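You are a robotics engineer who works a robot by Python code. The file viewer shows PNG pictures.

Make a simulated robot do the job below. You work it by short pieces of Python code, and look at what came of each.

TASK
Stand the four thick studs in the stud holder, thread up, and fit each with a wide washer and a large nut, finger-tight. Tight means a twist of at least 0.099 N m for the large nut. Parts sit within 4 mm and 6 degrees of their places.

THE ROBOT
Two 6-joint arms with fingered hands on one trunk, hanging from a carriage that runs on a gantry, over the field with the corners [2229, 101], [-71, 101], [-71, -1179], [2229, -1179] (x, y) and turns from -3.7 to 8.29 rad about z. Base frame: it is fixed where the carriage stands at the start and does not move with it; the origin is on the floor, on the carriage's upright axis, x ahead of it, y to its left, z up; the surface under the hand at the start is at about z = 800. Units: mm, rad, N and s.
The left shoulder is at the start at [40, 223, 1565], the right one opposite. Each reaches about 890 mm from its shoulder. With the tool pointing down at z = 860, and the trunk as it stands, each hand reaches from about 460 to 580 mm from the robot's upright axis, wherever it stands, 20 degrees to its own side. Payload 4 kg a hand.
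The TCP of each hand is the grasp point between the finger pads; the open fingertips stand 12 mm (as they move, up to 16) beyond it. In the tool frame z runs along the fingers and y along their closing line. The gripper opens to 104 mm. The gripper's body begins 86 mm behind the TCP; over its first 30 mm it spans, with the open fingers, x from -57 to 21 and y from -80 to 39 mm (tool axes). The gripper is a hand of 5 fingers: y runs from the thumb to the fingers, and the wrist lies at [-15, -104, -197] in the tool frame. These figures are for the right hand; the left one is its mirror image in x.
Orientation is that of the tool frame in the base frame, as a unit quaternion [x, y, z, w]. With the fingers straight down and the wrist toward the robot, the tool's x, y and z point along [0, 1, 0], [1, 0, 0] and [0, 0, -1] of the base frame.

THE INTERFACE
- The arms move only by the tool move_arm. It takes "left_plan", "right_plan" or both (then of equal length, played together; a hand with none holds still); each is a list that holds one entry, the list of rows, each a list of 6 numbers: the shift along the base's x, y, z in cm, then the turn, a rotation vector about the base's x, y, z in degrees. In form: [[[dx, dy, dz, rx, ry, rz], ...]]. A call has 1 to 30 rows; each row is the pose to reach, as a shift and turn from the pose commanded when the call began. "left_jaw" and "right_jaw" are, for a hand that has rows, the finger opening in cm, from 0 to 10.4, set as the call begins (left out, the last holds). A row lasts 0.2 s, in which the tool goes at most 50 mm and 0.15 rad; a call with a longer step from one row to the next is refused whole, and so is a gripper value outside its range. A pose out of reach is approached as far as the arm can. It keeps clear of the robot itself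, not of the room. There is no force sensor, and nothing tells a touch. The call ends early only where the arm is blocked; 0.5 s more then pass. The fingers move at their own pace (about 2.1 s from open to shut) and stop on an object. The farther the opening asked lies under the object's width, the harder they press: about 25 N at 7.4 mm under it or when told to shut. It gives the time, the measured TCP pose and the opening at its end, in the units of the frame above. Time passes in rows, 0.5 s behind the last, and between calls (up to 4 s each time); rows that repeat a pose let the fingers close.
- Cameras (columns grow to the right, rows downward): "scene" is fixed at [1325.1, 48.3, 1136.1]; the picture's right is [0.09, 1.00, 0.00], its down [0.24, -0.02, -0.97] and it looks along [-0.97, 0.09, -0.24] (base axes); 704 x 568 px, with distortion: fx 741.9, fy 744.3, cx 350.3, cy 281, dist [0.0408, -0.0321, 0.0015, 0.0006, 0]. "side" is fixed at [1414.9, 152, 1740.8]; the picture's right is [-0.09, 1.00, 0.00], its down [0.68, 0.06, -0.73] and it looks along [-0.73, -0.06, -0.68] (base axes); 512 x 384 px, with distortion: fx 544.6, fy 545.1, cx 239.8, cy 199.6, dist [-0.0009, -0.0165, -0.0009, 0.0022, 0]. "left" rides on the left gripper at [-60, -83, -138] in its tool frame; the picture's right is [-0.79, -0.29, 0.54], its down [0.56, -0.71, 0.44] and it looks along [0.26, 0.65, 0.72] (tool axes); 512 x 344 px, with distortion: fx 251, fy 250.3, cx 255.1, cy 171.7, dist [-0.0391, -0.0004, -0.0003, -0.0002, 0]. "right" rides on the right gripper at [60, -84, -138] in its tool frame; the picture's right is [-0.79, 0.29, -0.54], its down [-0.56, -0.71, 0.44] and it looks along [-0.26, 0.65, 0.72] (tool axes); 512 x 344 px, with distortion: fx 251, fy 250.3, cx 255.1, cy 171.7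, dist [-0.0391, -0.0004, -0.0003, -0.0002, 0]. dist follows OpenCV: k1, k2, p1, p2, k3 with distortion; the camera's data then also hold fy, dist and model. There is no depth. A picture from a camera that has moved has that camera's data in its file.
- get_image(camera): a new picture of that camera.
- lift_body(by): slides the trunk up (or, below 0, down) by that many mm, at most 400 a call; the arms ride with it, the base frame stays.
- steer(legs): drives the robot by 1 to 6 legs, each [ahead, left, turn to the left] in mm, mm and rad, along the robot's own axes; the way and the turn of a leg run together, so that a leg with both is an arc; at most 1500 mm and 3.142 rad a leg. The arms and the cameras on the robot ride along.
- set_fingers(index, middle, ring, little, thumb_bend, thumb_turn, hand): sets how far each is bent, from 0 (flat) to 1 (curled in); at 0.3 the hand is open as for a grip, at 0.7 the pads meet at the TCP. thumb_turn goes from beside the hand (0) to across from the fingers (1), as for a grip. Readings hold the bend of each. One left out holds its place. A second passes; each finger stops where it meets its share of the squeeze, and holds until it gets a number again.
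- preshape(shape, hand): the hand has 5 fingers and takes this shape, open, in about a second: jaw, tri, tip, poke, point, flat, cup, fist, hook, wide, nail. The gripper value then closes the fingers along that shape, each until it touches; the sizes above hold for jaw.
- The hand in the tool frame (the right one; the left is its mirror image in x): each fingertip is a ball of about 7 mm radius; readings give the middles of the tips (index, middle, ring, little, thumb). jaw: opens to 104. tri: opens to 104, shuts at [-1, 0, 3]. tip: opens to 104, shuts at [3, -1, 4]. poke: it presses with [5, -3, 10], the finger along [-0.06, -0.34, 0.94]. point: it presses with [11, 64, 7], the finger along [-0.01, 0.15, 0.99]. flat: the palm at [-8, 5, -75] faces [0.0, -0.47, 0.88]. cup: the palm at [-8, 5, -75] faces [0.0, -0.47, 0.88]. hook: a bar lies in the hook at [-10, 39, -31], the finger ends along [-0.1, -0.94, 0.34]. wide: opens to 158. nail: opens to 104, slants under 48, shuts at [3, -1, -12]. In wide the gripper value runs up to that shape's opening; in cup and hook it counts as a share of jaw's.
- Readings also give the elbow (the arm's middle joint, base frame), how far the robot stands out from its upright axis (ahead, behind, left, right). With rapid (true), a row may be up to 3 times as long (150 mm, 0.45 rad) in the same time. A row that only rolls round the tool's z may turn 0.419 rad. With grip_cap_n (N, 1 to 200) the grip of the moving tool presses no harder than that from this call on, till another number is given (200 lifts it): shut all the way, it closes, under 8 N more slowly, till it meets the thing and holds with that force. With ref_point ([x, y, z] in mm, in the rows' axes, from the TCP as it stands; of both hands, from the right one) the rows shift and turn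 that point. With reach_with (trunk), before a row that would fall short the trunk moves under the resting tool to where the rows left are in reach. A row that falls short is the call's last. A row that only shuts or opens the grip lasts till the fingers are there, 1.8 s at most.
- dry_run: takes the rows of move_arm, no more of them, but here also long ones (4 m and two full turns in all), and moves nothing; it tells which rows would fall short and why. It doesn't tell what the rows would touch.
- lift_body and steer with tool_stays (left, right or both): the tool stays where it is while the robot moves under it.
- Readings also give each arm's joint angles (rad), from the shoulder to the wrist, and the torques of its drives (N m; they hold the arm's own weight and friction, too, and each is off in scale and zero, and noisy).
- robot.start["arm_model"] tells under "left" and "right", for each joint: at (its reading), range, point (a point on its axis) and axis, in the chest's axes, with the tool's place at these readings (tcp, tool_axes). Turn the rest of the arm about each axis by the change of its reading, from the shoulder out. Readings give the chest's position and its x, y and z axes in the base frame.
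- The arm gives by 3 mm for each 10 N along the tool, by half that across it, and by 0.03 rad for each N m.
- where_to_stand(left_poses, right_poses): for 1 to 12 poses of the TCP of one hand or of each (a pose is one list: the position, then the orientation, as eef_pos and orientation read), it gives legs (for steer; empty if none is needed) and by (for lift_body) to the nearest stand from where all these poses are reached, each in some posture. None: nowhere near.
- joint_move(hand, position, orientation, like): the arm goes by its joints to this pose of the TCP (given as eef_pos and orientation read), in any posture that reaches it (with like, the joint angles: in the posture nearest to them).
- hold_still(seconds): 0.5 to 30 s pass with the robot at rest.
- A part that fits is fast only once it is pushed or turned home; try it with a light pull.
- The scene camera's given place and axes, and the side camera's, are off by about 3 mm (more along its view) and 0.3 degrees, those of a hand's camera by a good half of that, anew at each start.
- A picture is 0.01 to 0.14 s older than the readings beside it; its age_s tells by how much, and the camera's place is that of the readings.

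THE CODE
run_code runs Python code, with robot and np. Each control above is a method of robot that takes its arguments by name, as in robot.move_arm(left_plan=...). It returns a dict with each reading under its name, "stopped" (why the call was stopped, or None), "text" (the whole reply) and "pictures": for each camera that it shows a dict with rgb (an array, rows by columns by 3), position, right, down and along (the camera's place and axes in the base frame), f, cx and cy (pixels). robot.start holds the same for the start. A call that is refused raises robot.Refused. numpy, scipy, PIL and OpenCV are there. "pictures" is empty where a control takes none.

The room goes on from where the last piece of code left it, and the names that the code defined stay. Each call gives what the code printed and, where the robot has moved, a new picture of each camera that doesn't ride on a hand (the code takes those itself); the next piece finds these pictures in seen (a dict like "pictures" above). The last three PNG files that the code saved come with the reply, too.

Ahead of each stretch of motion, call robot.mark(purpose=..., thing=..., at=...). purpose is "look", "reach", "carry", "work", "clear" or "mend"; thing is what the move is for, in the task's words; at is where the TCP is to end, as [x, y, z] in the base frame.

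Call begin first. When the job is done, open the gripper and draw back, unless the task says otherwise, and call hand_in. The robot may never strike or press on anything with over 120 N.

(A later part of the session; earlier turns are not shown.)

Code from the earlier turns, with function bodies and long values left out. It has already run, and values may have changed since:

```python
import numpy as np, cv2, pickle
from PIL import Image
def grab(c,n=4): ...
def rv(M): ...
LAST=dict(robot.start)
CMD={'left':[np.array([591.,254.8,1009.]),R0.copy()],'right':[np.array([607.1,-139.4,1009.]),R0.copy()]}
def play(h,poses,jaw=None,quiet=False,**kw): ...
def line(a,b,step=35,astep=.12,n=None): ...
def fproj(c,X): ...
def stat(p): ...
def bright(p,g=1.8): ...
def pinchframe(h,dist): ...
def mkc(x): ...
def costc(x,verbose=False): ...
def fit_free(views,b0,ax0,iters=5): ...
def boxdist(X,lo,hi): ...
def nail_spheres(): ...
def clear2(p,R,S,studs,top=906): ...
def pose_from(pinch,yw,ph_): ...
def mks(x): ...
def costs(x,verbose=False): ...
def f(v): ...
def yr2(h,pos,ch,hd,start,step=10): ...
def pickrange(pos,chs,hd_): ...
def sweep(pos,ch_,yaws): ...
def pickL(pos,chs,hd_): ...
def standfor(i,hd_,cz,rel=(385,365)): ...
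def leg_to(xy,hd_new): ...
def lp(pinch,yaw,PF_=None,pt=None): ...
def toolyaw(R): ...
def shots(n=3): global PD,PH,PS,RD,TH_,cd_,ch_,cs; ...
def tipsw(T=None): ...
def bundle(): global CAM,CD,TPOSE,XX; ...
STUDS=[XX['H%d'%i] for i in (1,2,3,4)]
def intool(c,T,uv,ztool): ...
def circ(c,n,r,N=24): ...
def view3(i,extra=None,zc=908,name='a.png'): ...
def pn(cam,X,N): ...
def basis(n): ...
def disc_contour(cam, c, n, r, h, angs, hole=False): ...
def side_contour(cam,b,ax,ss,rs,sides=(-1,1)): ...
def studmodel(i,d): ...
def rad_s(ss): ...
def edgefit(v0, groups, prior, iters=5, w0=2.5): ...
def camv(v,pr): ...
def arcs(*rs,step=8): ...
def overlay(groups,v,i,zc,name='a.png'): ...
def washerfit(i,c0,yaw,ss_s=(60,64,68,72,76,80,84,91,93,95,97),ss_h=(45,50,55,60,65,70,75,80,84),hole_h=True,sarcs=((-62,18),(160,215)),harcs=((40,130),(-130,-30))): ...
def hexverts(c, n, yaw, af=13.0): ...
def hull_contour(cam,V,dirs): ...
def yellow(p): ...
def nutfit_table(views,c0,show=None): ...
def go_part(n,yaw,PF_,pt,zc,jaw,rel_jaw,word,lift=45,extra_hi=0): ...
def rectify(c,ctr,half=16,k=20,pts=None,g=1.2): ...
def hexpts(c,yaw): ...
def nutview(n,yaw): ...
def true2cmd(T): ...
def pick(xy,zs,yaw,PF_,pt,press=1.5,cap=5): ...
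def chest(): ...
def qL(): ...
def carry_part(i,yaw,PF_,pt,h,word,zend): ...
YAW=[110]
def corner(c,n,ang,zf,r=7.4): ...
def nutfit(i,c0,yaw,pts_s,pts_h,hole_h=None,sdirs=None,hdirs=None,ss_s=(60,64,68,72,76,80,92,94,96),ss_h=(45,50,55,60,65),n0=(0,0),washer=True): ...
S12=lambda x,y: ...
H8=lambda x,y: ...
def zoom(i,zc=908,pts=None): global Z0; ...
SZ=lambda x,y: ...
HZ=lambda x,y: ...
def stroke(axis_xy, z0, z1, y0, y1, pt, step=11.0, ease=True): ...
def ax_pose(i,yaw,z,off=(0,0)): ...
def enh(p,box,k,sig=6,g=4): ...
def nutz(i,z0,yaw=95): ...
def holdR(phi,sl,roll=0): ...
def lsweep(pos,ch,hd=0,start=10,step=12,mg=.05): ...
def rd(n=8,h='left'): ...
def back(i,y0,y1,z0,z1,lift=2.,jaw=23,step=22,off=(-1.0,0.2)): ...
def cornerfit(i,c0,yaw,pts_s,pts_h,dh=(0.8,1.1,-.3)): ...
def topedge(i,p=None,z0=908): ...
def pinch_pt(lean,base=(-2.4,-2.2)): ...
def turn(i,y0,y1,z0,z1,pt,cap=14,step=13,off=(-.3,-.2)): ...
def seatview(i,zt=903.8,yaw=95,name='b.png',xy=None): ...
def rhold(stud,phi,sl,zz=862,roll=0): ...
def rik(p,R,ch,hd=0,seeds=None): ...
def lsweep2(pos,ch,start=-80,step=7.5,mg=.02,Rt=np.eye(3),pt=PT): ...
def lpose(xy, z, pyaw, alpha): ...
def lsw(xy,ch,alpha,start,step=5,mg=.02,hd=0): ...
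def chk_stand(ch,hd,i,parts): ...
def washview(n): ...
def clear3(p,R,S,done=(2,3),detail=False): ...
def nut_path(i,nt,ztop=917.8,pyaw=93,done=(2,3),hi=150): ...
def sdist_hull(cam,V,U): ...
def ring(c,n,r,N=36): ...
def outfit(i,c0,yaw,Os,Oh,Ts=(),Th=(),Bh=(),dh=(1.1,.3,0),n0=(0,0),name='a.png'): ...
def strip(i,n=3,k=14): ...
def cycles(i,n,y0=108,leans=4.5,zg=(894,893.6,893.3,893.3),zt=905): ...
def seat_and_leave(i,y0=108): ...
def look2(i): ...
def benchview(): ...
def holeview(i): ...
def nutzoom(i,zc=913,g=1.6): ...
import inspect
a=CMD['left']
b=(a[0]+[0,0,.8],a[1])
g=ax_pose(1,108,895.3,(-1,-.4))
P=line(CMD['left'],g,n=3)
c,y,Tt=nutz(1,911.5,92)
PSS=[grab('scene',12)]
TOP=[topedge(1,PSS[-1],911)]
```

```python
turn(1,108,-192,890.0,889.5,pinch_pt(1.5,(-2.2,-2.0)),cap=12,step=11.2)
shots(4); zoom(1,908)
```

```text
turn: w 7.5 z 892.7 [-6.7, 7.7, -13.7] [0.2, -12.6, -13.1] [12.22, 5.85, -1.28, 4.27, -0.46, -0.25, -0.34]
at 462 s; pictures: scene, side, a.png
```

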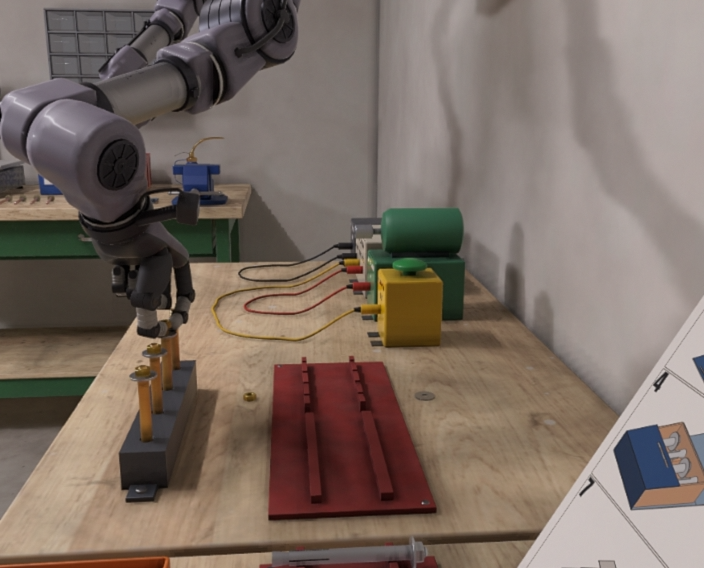

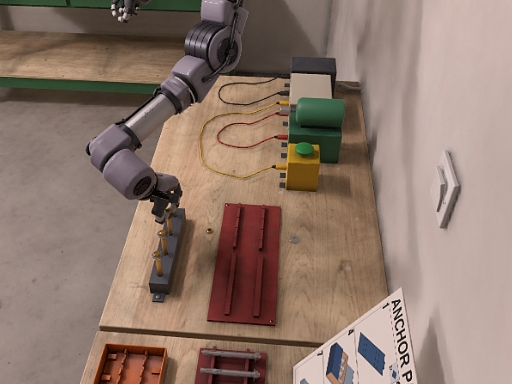

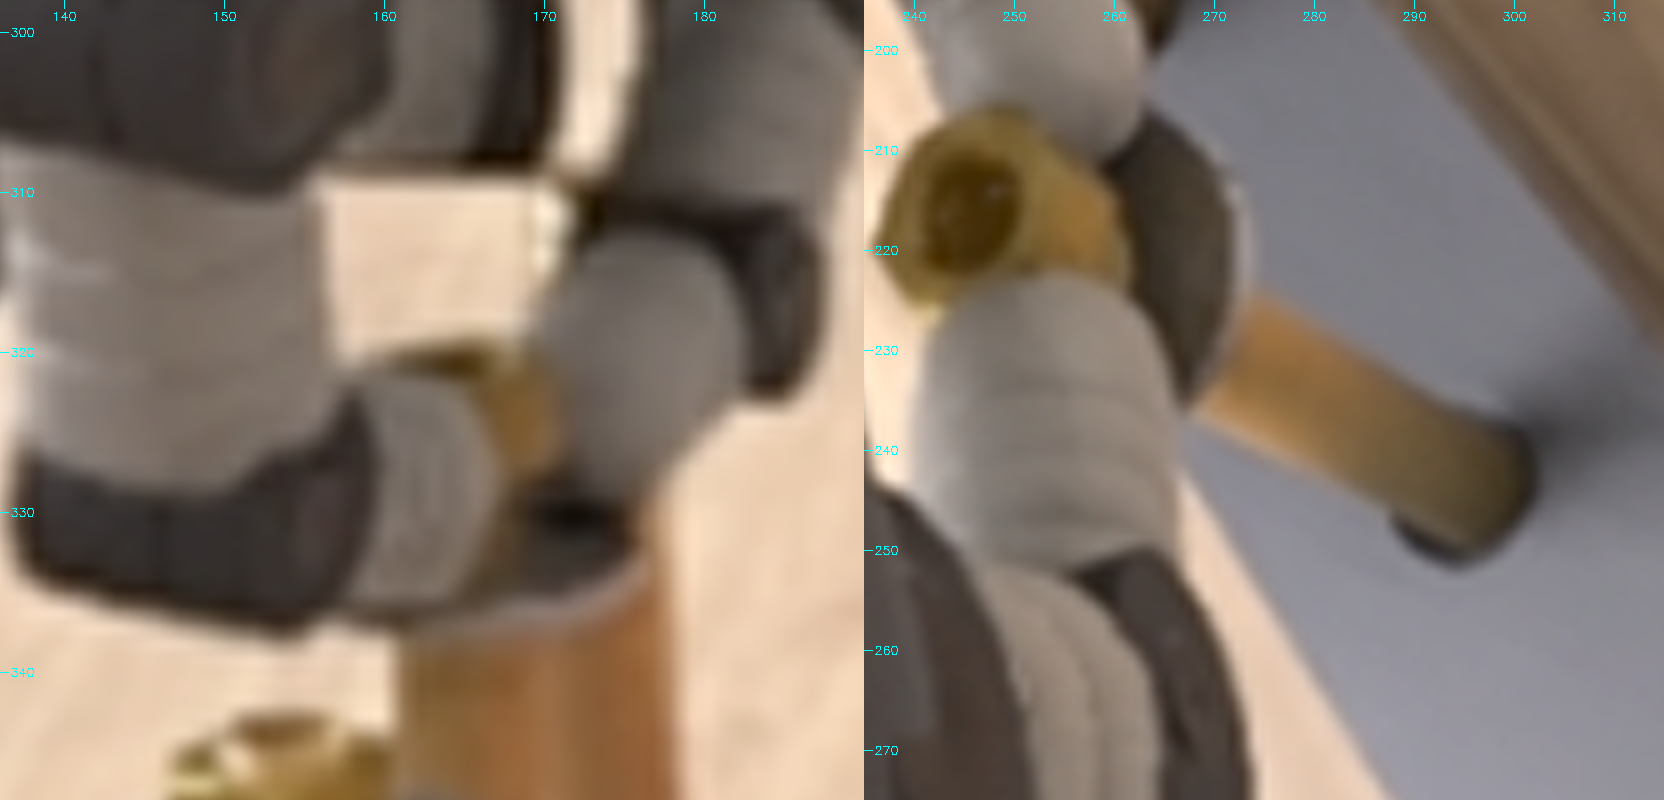

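```python
back(1,-192,108,897,894.5,lift=4,jaw=22,off=(-1,-.8))
PSS.append(grab('scene',12)); TOP.append(topedge(1,PSS[-1],910)); print(TOP)
shots(6); zoom(1,908); strip(1,2)
```

```text
t 466.1 left pos [570.  -79.7 895.2] err [0.15 1.13 0.7 ] roterr [0.   0.   0.06] w 22.9 q [0.374, 0.035, 0.0, 0.922, -0.25, -1.876, 2.681] chest [36.4, -35.3, 1498.4]
[np.float64(318.0430769230769), np.float64(318.9242038216561)]
at 466 s; pictures: scene, side, a.png, b.png
```

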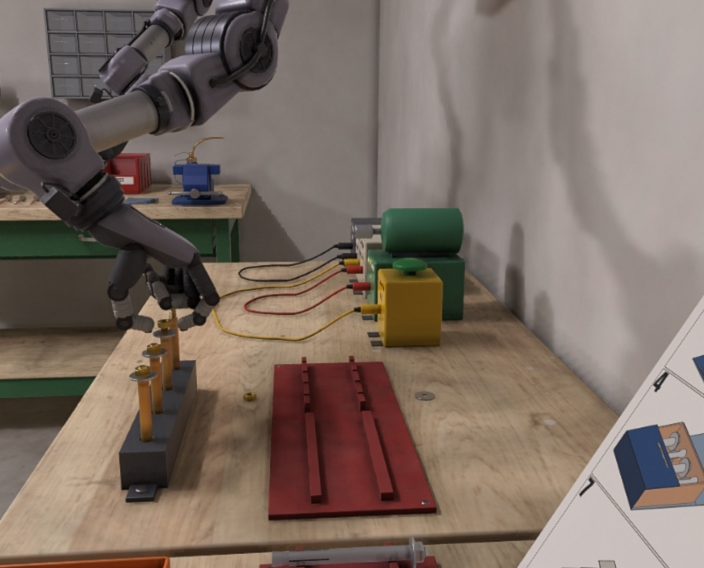

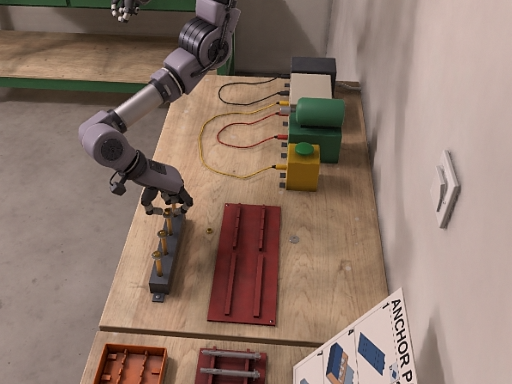

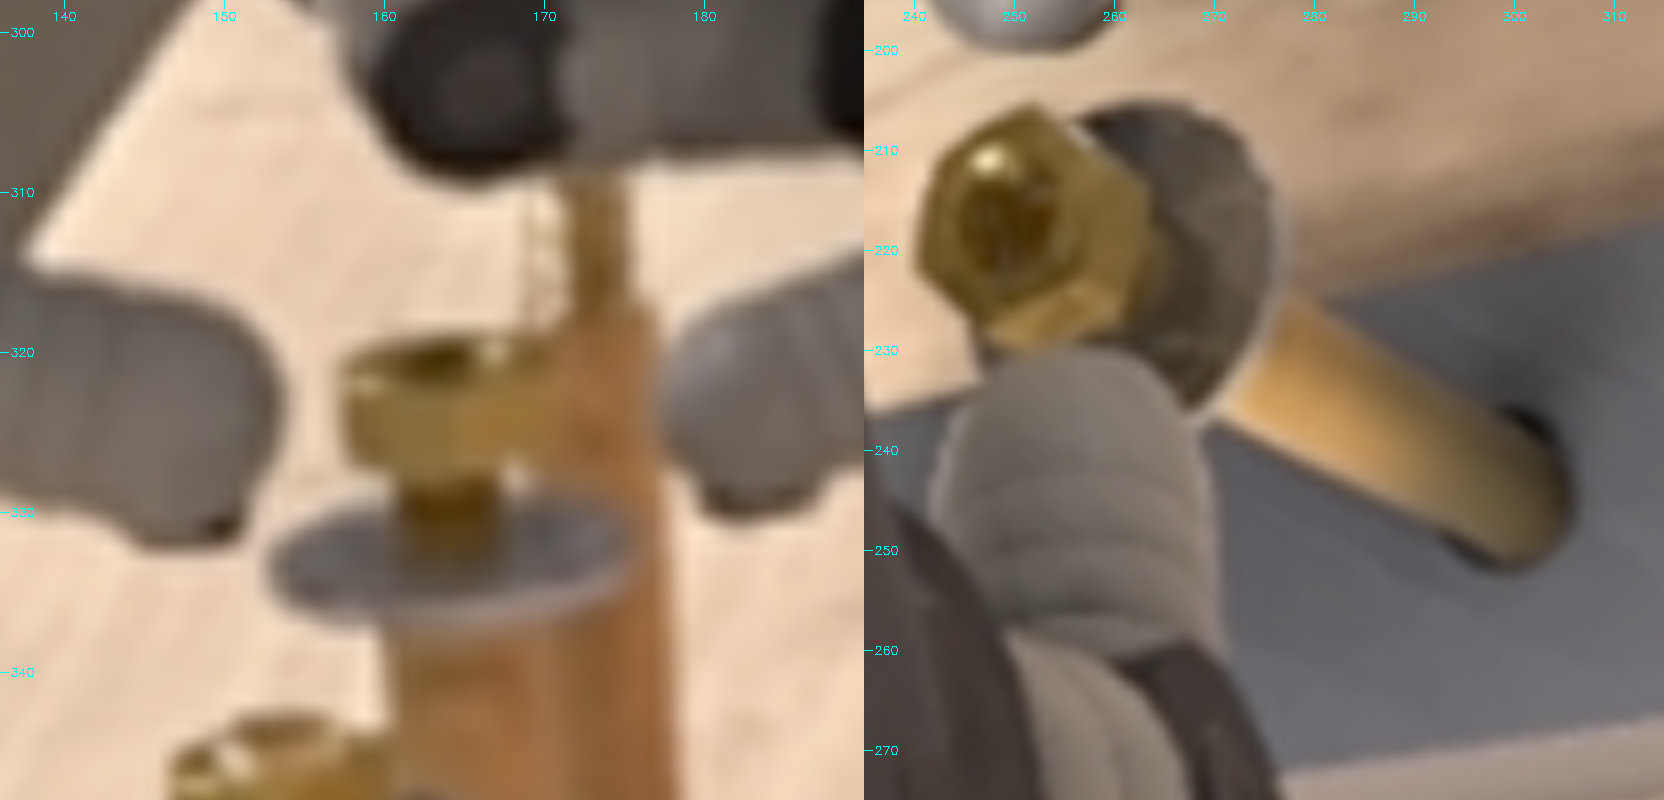

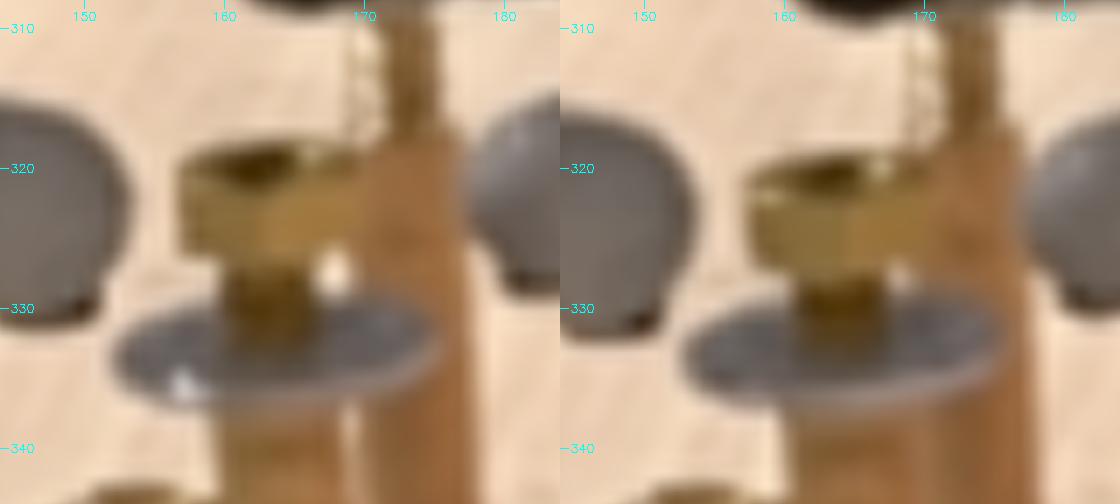

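```python
cycles(1,4,leans=(3,4.5,4.5,4.5),zt=908)
```

```text
turn: w 8.2 z 892.7 [-6.9, 7.7, -13.7] [-0.2, -13.6, -15.2] [11.95, 6.31, -1.17, 4.99, -0.39, -0.46, -0.22]
t 475.8 left pos [571.2 -80.6 895.4] err [1.35 0.03 1.4 ] roterr [-0.08 -0.24  0.19] w 22.7 q [0.37, 0.035, 0.0, 0.925, -0.25, -1.873, 2.683] chest [36.5, -35.4, 1498.4]
top 319.85 d 0.93
turn: w 8.3 z 892.1 [-7.2, 7.7, -13.6] [-0.6, -14.5, -14.2] [12.26, 6.09, -1.08, 4.03, -0.45, -0.57, -0.31]
t 485.5 left pos [571.  -79.4 894.3] err [1.15 1.23 0.7 ] roterr [-0.11 -0.02  0.42] w 23.3 q [0.374, 0.037, 0.0, 0.922, -0.246, -1.874, 2.683] chest [36.3, -35.3, 1498.4]
top 320.63 d 0.78
turn: w 8.1 z 890.8 [-7.5, 7.0, -12.8] [-0.1, -13.9, -13.7] [11.88, 6.14, -0.9, 4.44, -0.51, -0.44, -0.2]
t 495.2 left pos [571.9 -79.2 892.8] err [ 2.05  1.43 -0.5 ] roterr [ 0.18 -0.43 -0.17] w 22.4 q [0.375, 0.035, 0.0, 0.911, -0.255, -1.868, 2.683] chest [36.6, -35.4, 1498.4]
top 321.35 d 0.72
turn: w 8.4 z 891.2 [-6.6, 6.9, -12.4] [0.2, -13.6, -13.6] [12.18, 5.92, -1.11, 3.98, -0.49, -0.72, -0.22]
t 505.4 left pos [571.3 -79.7 893.9] err [1.45 0.93 0.6 ] roterr [ 0.15 -0.21  0.06] w 22.4 q [0.375, 0.035, 0.0, 0.911, -0.251, -1.871, 2.683] chest [36.4, -35.3, 1498.4]
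top 321.88 d 0.53
at 505 s; pictures: scene, side, b.png
```

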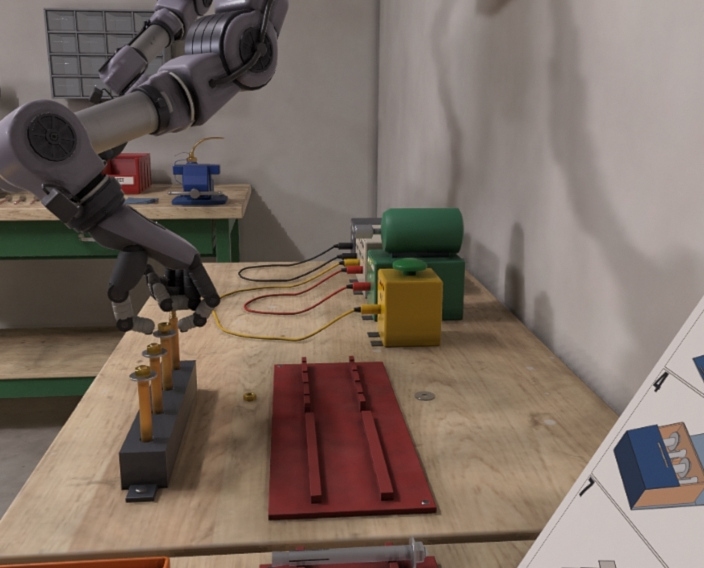

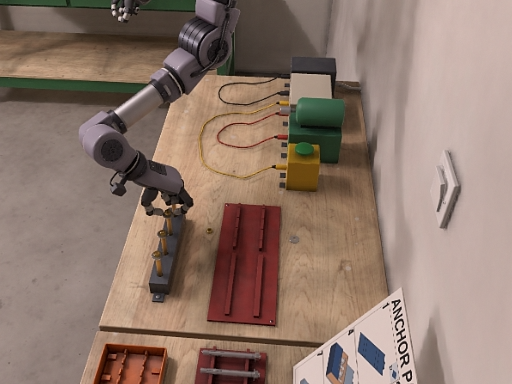

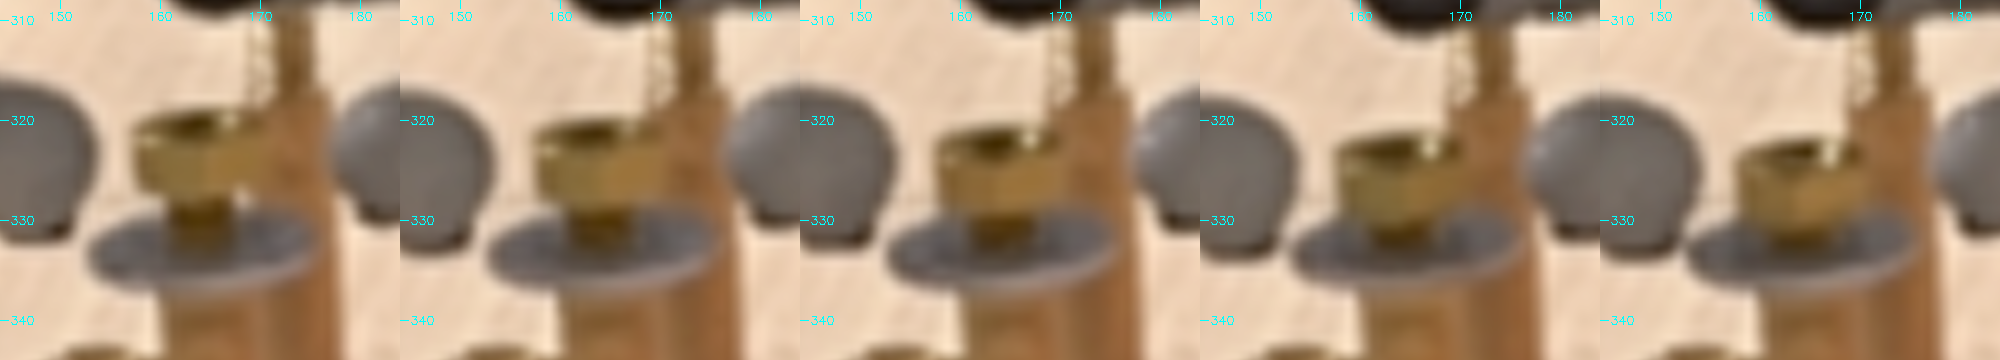

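```python
cycles(1,3,zg=(893.2,893.1,893.0),zt=905)
```

```text
turn: w 8.2 z 891.5 [-7.0, 7.7, -12.1] [0.7, -13.0, -13.8] [11.92, 5.59, -1.01, 4.68, -0.46, -0.65, -0.16]
t 515.7 left pos [571.3 -79.6 894. ] err [1.45 1.03 0.8 ] roterr [-0.32 -0.17  0.06] w 21.8 q [0.37, 0.037, 0.0, 0.923, -0.246, -1.871, 2.681] chest [36.4, -35.4, 1498.4]
top 322.63 d 0.75
turn: w 7.4 z 892.1 [-7.2, 7.2, -12.1] [0.4, -12.8, -13.5] [11.74, 6.06, -1.08, 4.94, -0.45, -0.61, -0.23]
t 525.4 left pos [571.3 -79.2 894.1] err [1.45 1.43 1.  ] roterr [ 0.04 -0.23  0.06] w 22.5 q [0.374, 0.037, 0.0, 0.918, -0.25, -1.871, 2.683] chest [36.5, -35.4, 1498.4]
top 323.54 d 0.91
turn: w 8.4 z 892.5 [-6.8, 8.1, -13.1] [1.0, -13.9, -13.9] [11.8, 5.6, -1.1, 5.14, -0.32, -0.57, -0.32]
t 535.2 left pos [571.6 -78.8 894.2] err [1.75 1.83 1.2 ] roterr [ 0.15 -0.21  0.06] w 22.4 q [0.377, 0.035, 0.0, 0.911, -0.253, -1.871, 2.684] chest [36.5, -35.3, 1498.4]
top 323.92 d 0.38
at 535 s; pictures: scene, side, b.png
```

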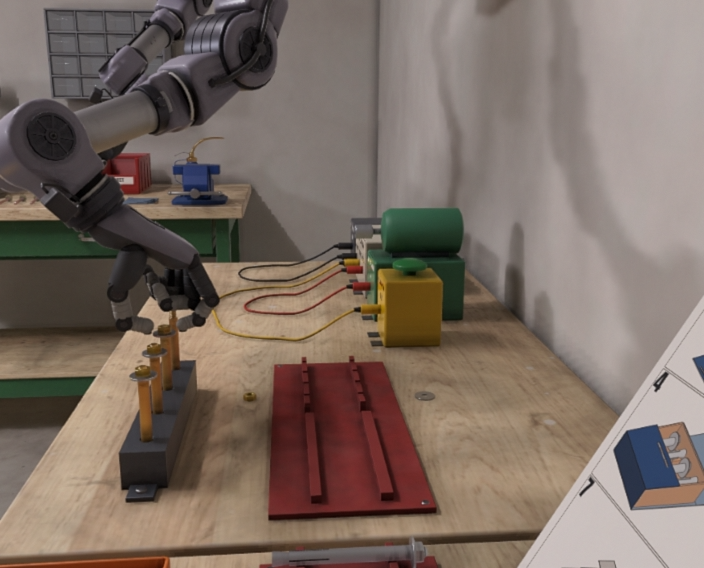

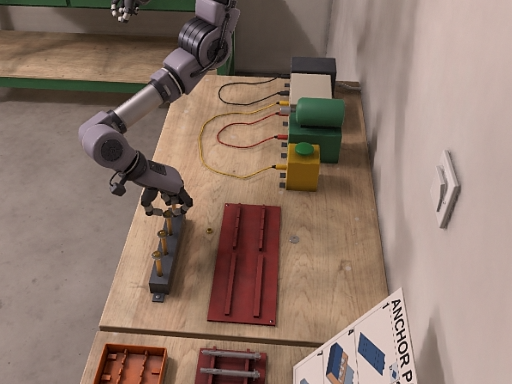

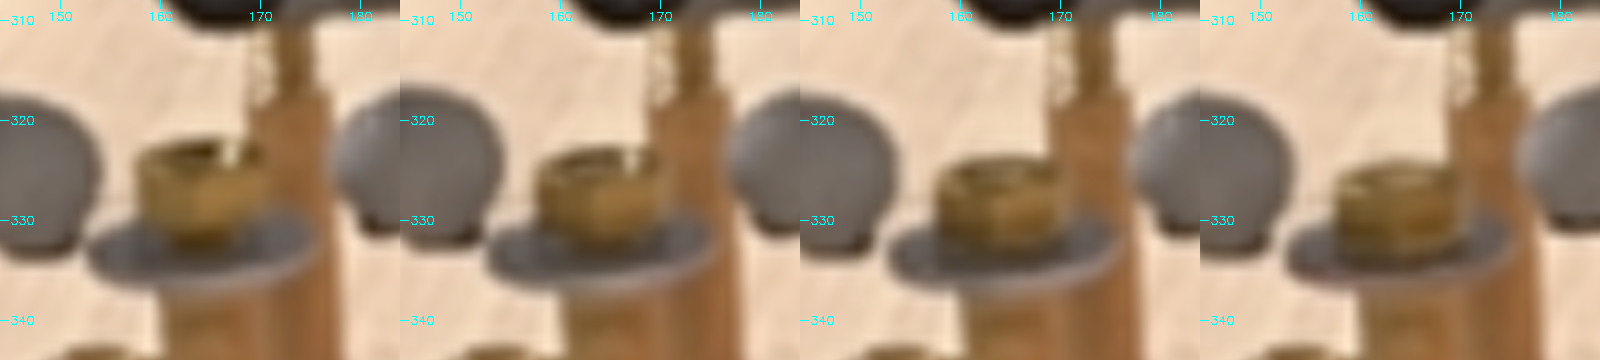

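```python
shots(12); seatview(1,zt=903.8,yaw=100)
c,y,Tt=nutz(1,905,100); print(y)
zoom(1,904)
```

```text
hand d [ 1.32  0.32 -0.45  0.01 -0.01  0.  ] stud top [573.26 -79.32 906.  ] nut bottom-top [ 1.64 -0.75 -6.67] tilt [-6.81 -2.6 ] yaw 94.40781587694134 top in tool [ -0.47  -1.61 -12.01]
nut top [574.1  -80.38 906.07]
94.40781587694134
at 535 s; pictures: b.png, a.png
```

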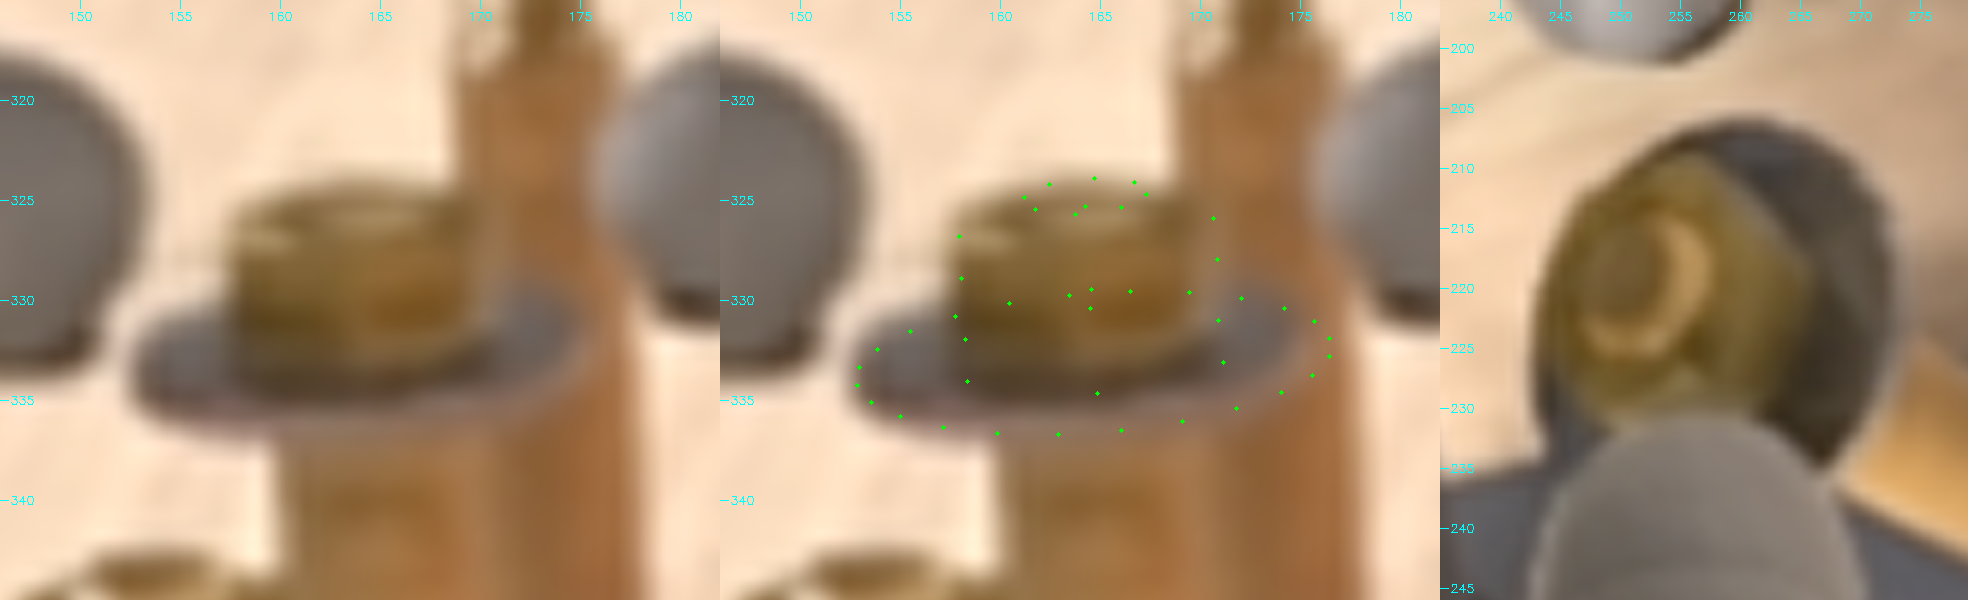

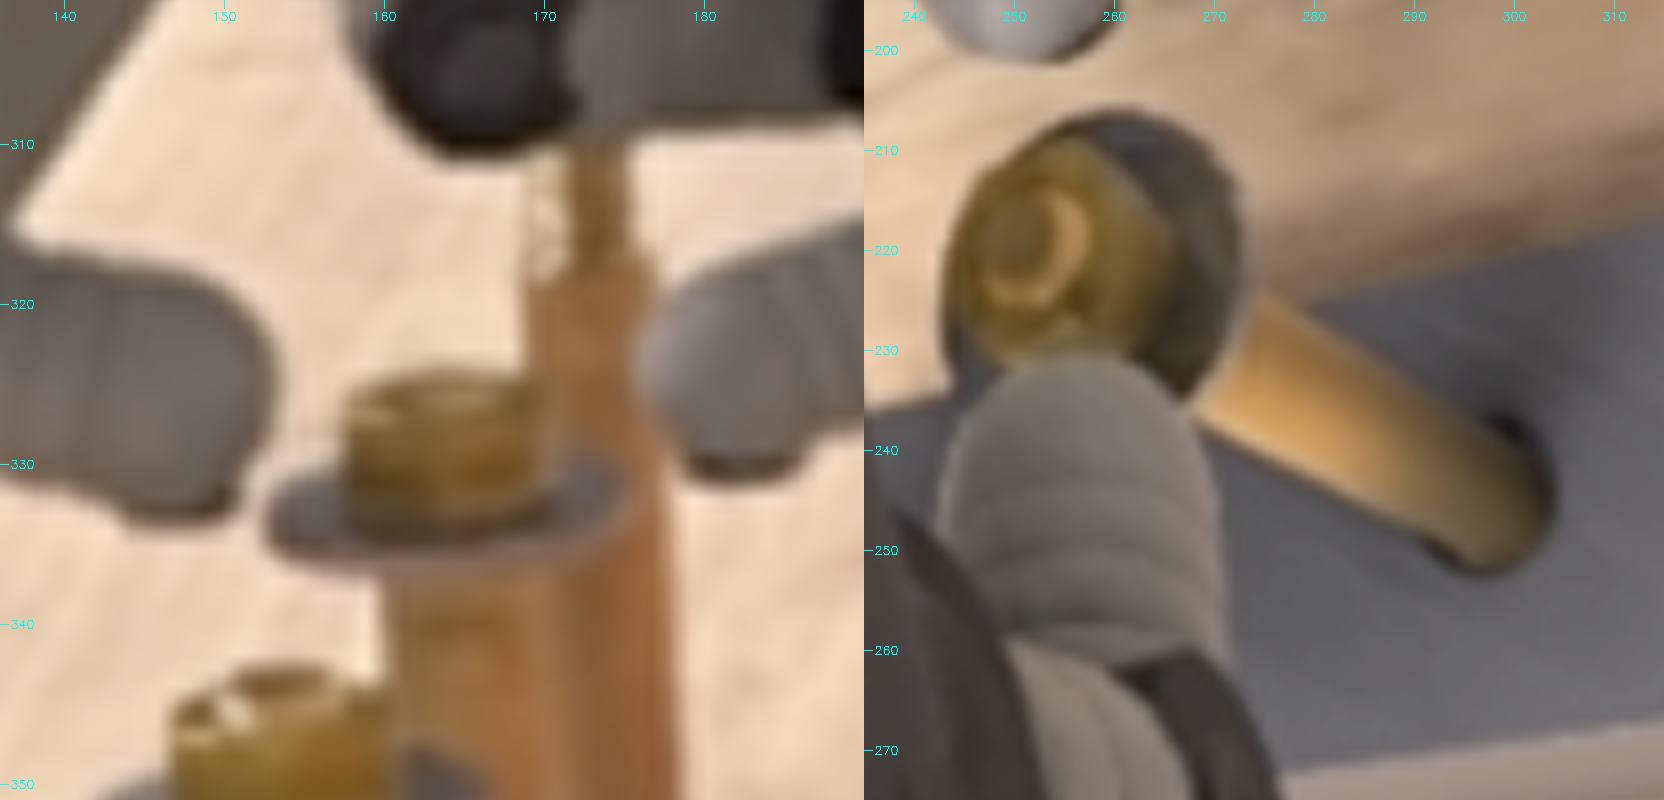

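```python
turn(1,108,-192,890.7,890.0,pinch_pt(5.0,(-2.7,-2.2)),cap=16,step=14)
back(1,-192,108,897,893.0,lift=4,jaw=22,off=(-1,-.6))
PSS.append(grab('scene',12)); TOP.append(topedge(1,PSS[-1],905)); print(TOP[-3:])
shots(12); seatview(1,zt=903.8,yaw=100); zoom(1,904)
```

```text
turn: w 7.0 z 893.5 [-7.5, 6.3, -12.4] [0.1, -14.9, -13.1] [11.84, 5.84, -1.08, 4.16, -0.46, -0.31, -0.19]
t 545.4 left pos [573.1 -79.2 895.1] err [3.25 1.43 2.1 ] roterr [ 0.04 -0.23  0.06] w 22.0 q [0.38, 0.035, 0.0, 0.904, -0.251, -1.868, 2.683] chest [36.6, -35.4, 1498.4]
[np.float64(323.5383647798742), np.float64(323.9166666666667), np.float64(323.91132478632477)]
at 545 s; pictures: scene, side, b.png, a.png
```

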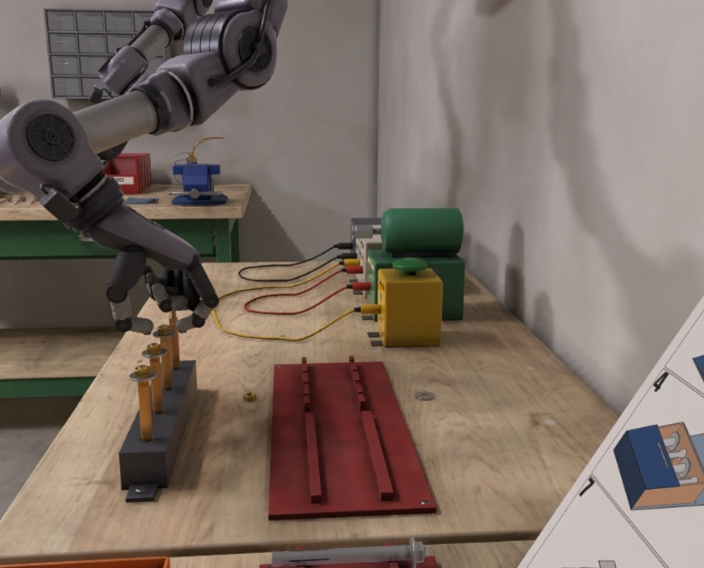

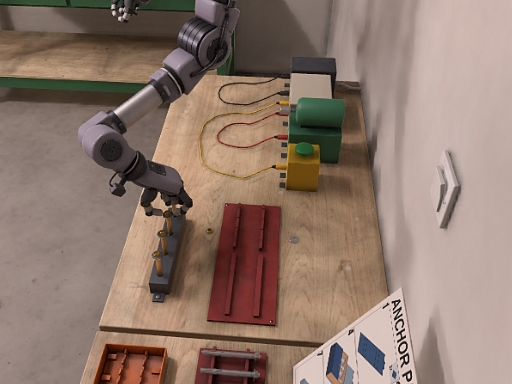

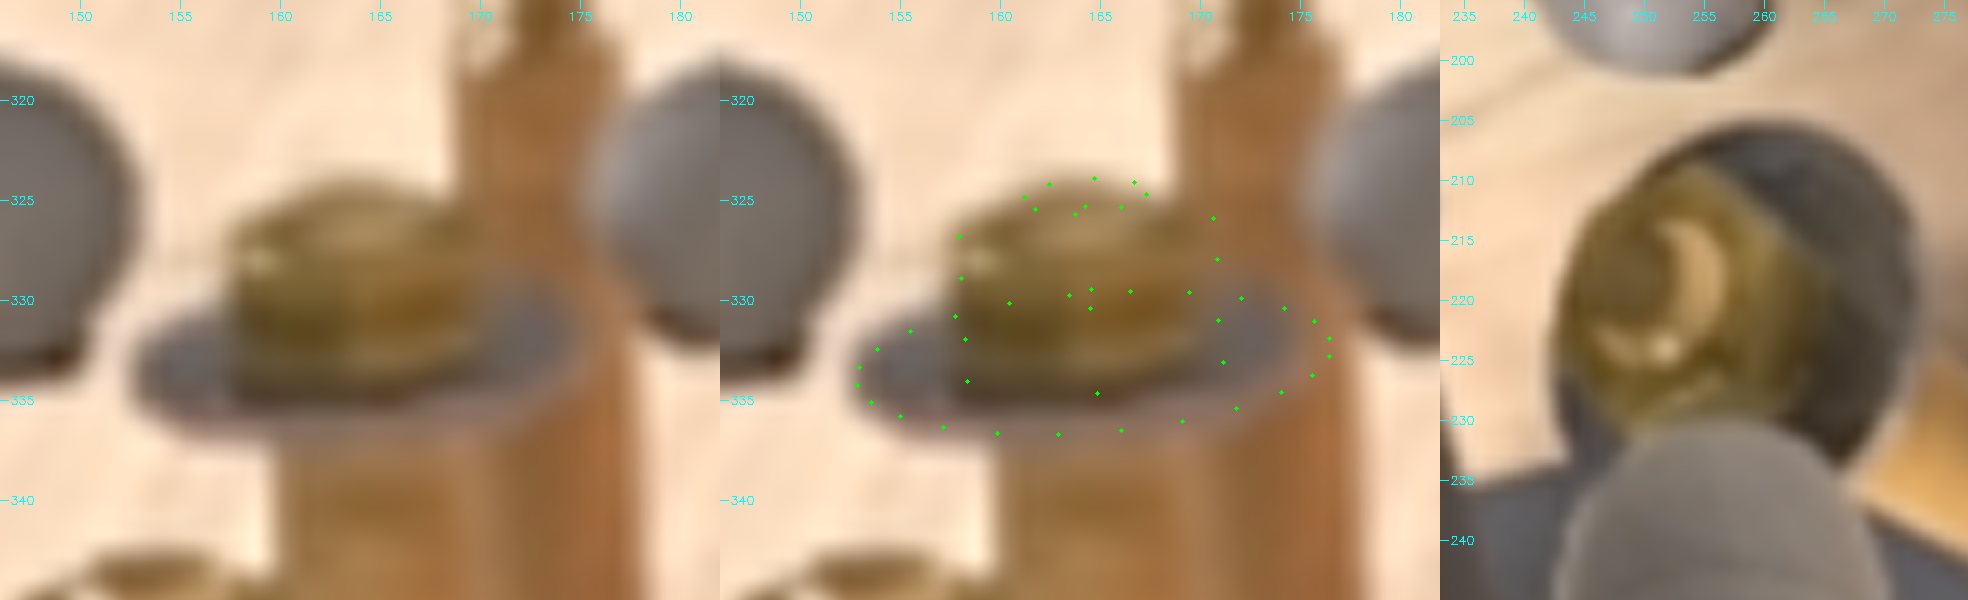

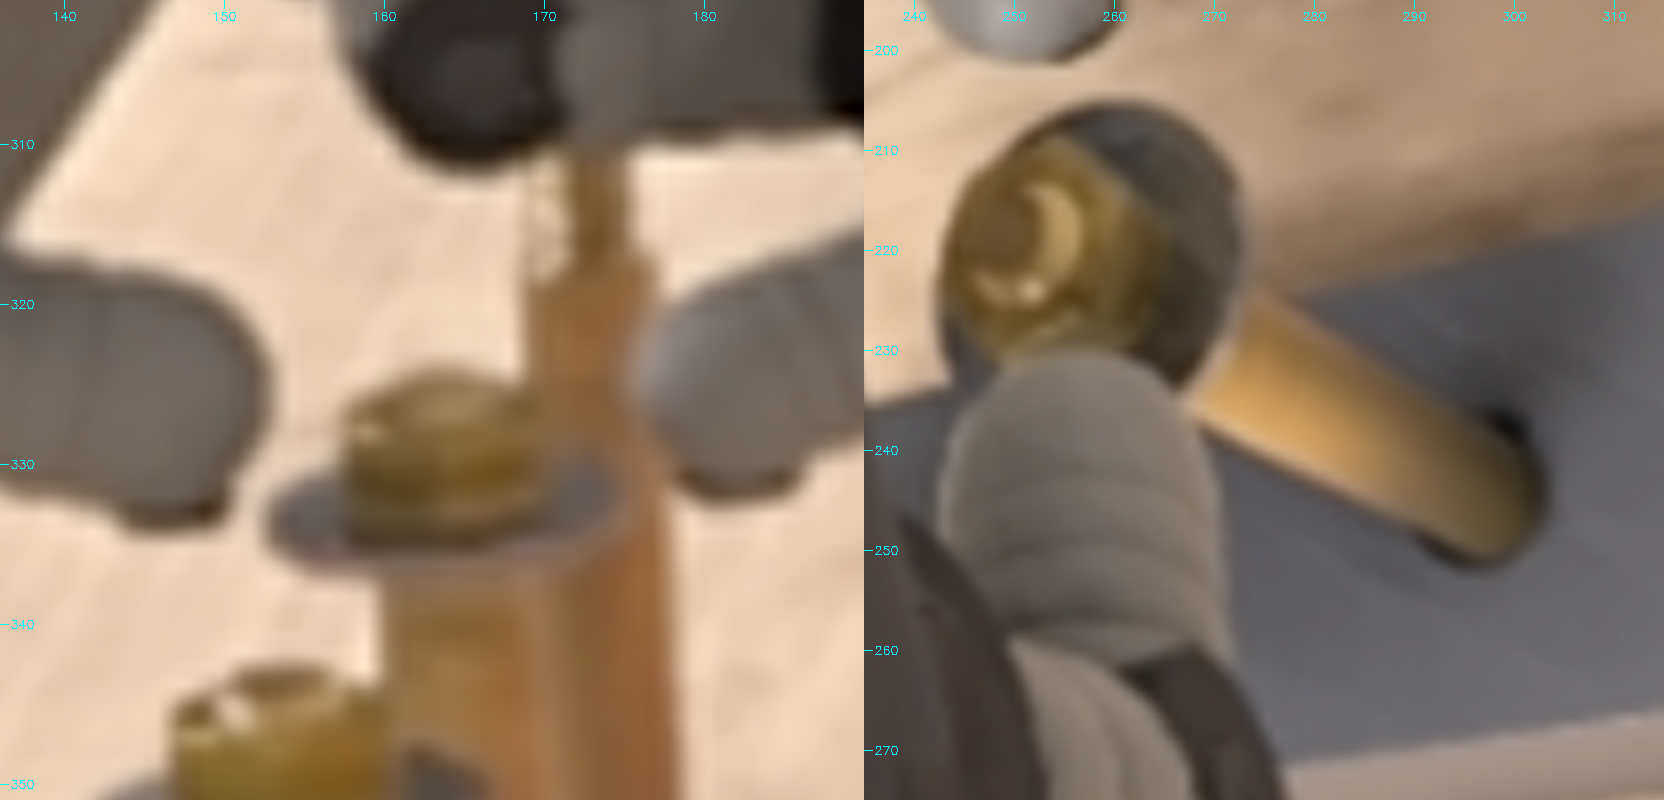

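```python
PS=grab('scene',30); cs=stat(PS)
def cmp3(ids,name='a.png',zt=903.8):
    ims=[]
    for i in ids:
        c=np.r_[STUDS[i][:2],900]; u=fproj(cs,c)[0]; sc=np.linalg.norm(fproj(cs,c+[0,1,0])[0]-u)
        k=20/sc; W=640;H=520
        M=np.array([[k,0,W/2-k*u[0]],[0,k,H/2-k*u[1]]])
        im=cv2.warpAffine(bright(PS,1.35)['rgb'].astype(np.uint8),M,(W,H),flags=cv2.INTER_CUBIC)
        for yy in range(0,H,40): im[yy,:12]=[0,255,255]; im[yy,W//2-2:W//2+2]=[0,255,255]
        ims.append(im)
    Image.fromarray(np.hstack(ims)).save(name)
cmp3([1,2,3])
```

```text
at 545 s; pictures: a.png
```

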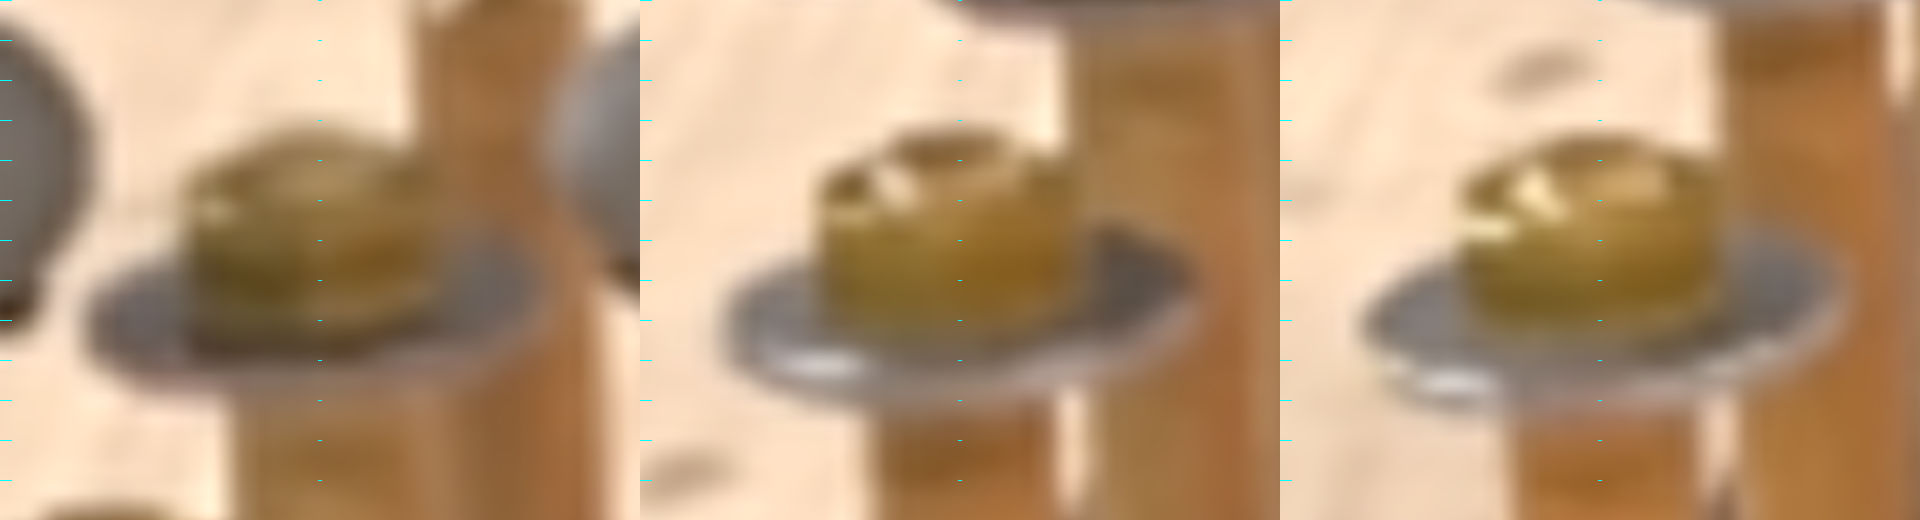

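```python
PSS.append(PS)
seat_and_leave(1)
PS=grab('scene',30); cs=stat(PS); cmp3([1,2,3],'c.png')
```

```text
turn: w 7.3 z 893.0 [-7.4, 8.5, -11.6] [0.4, -13.7, -13.4] [10.67, 5.15, -1.09, 3.86, -0.41, 0.01, -0.28]
t 553.1 left pos [572.9 -83.1 920.4] err [-0.05  0.39  0.4 ] roterr [ 0.32  0.18 -0.09] w 22.3 q [0.374, 0.307, 0.0, 1.082, 0.754, -1.934, -2.292] chest [36.5, -35.4, 1498.4]
at 553 s; pictures: scene, side, a.png, b.png, c.png
```

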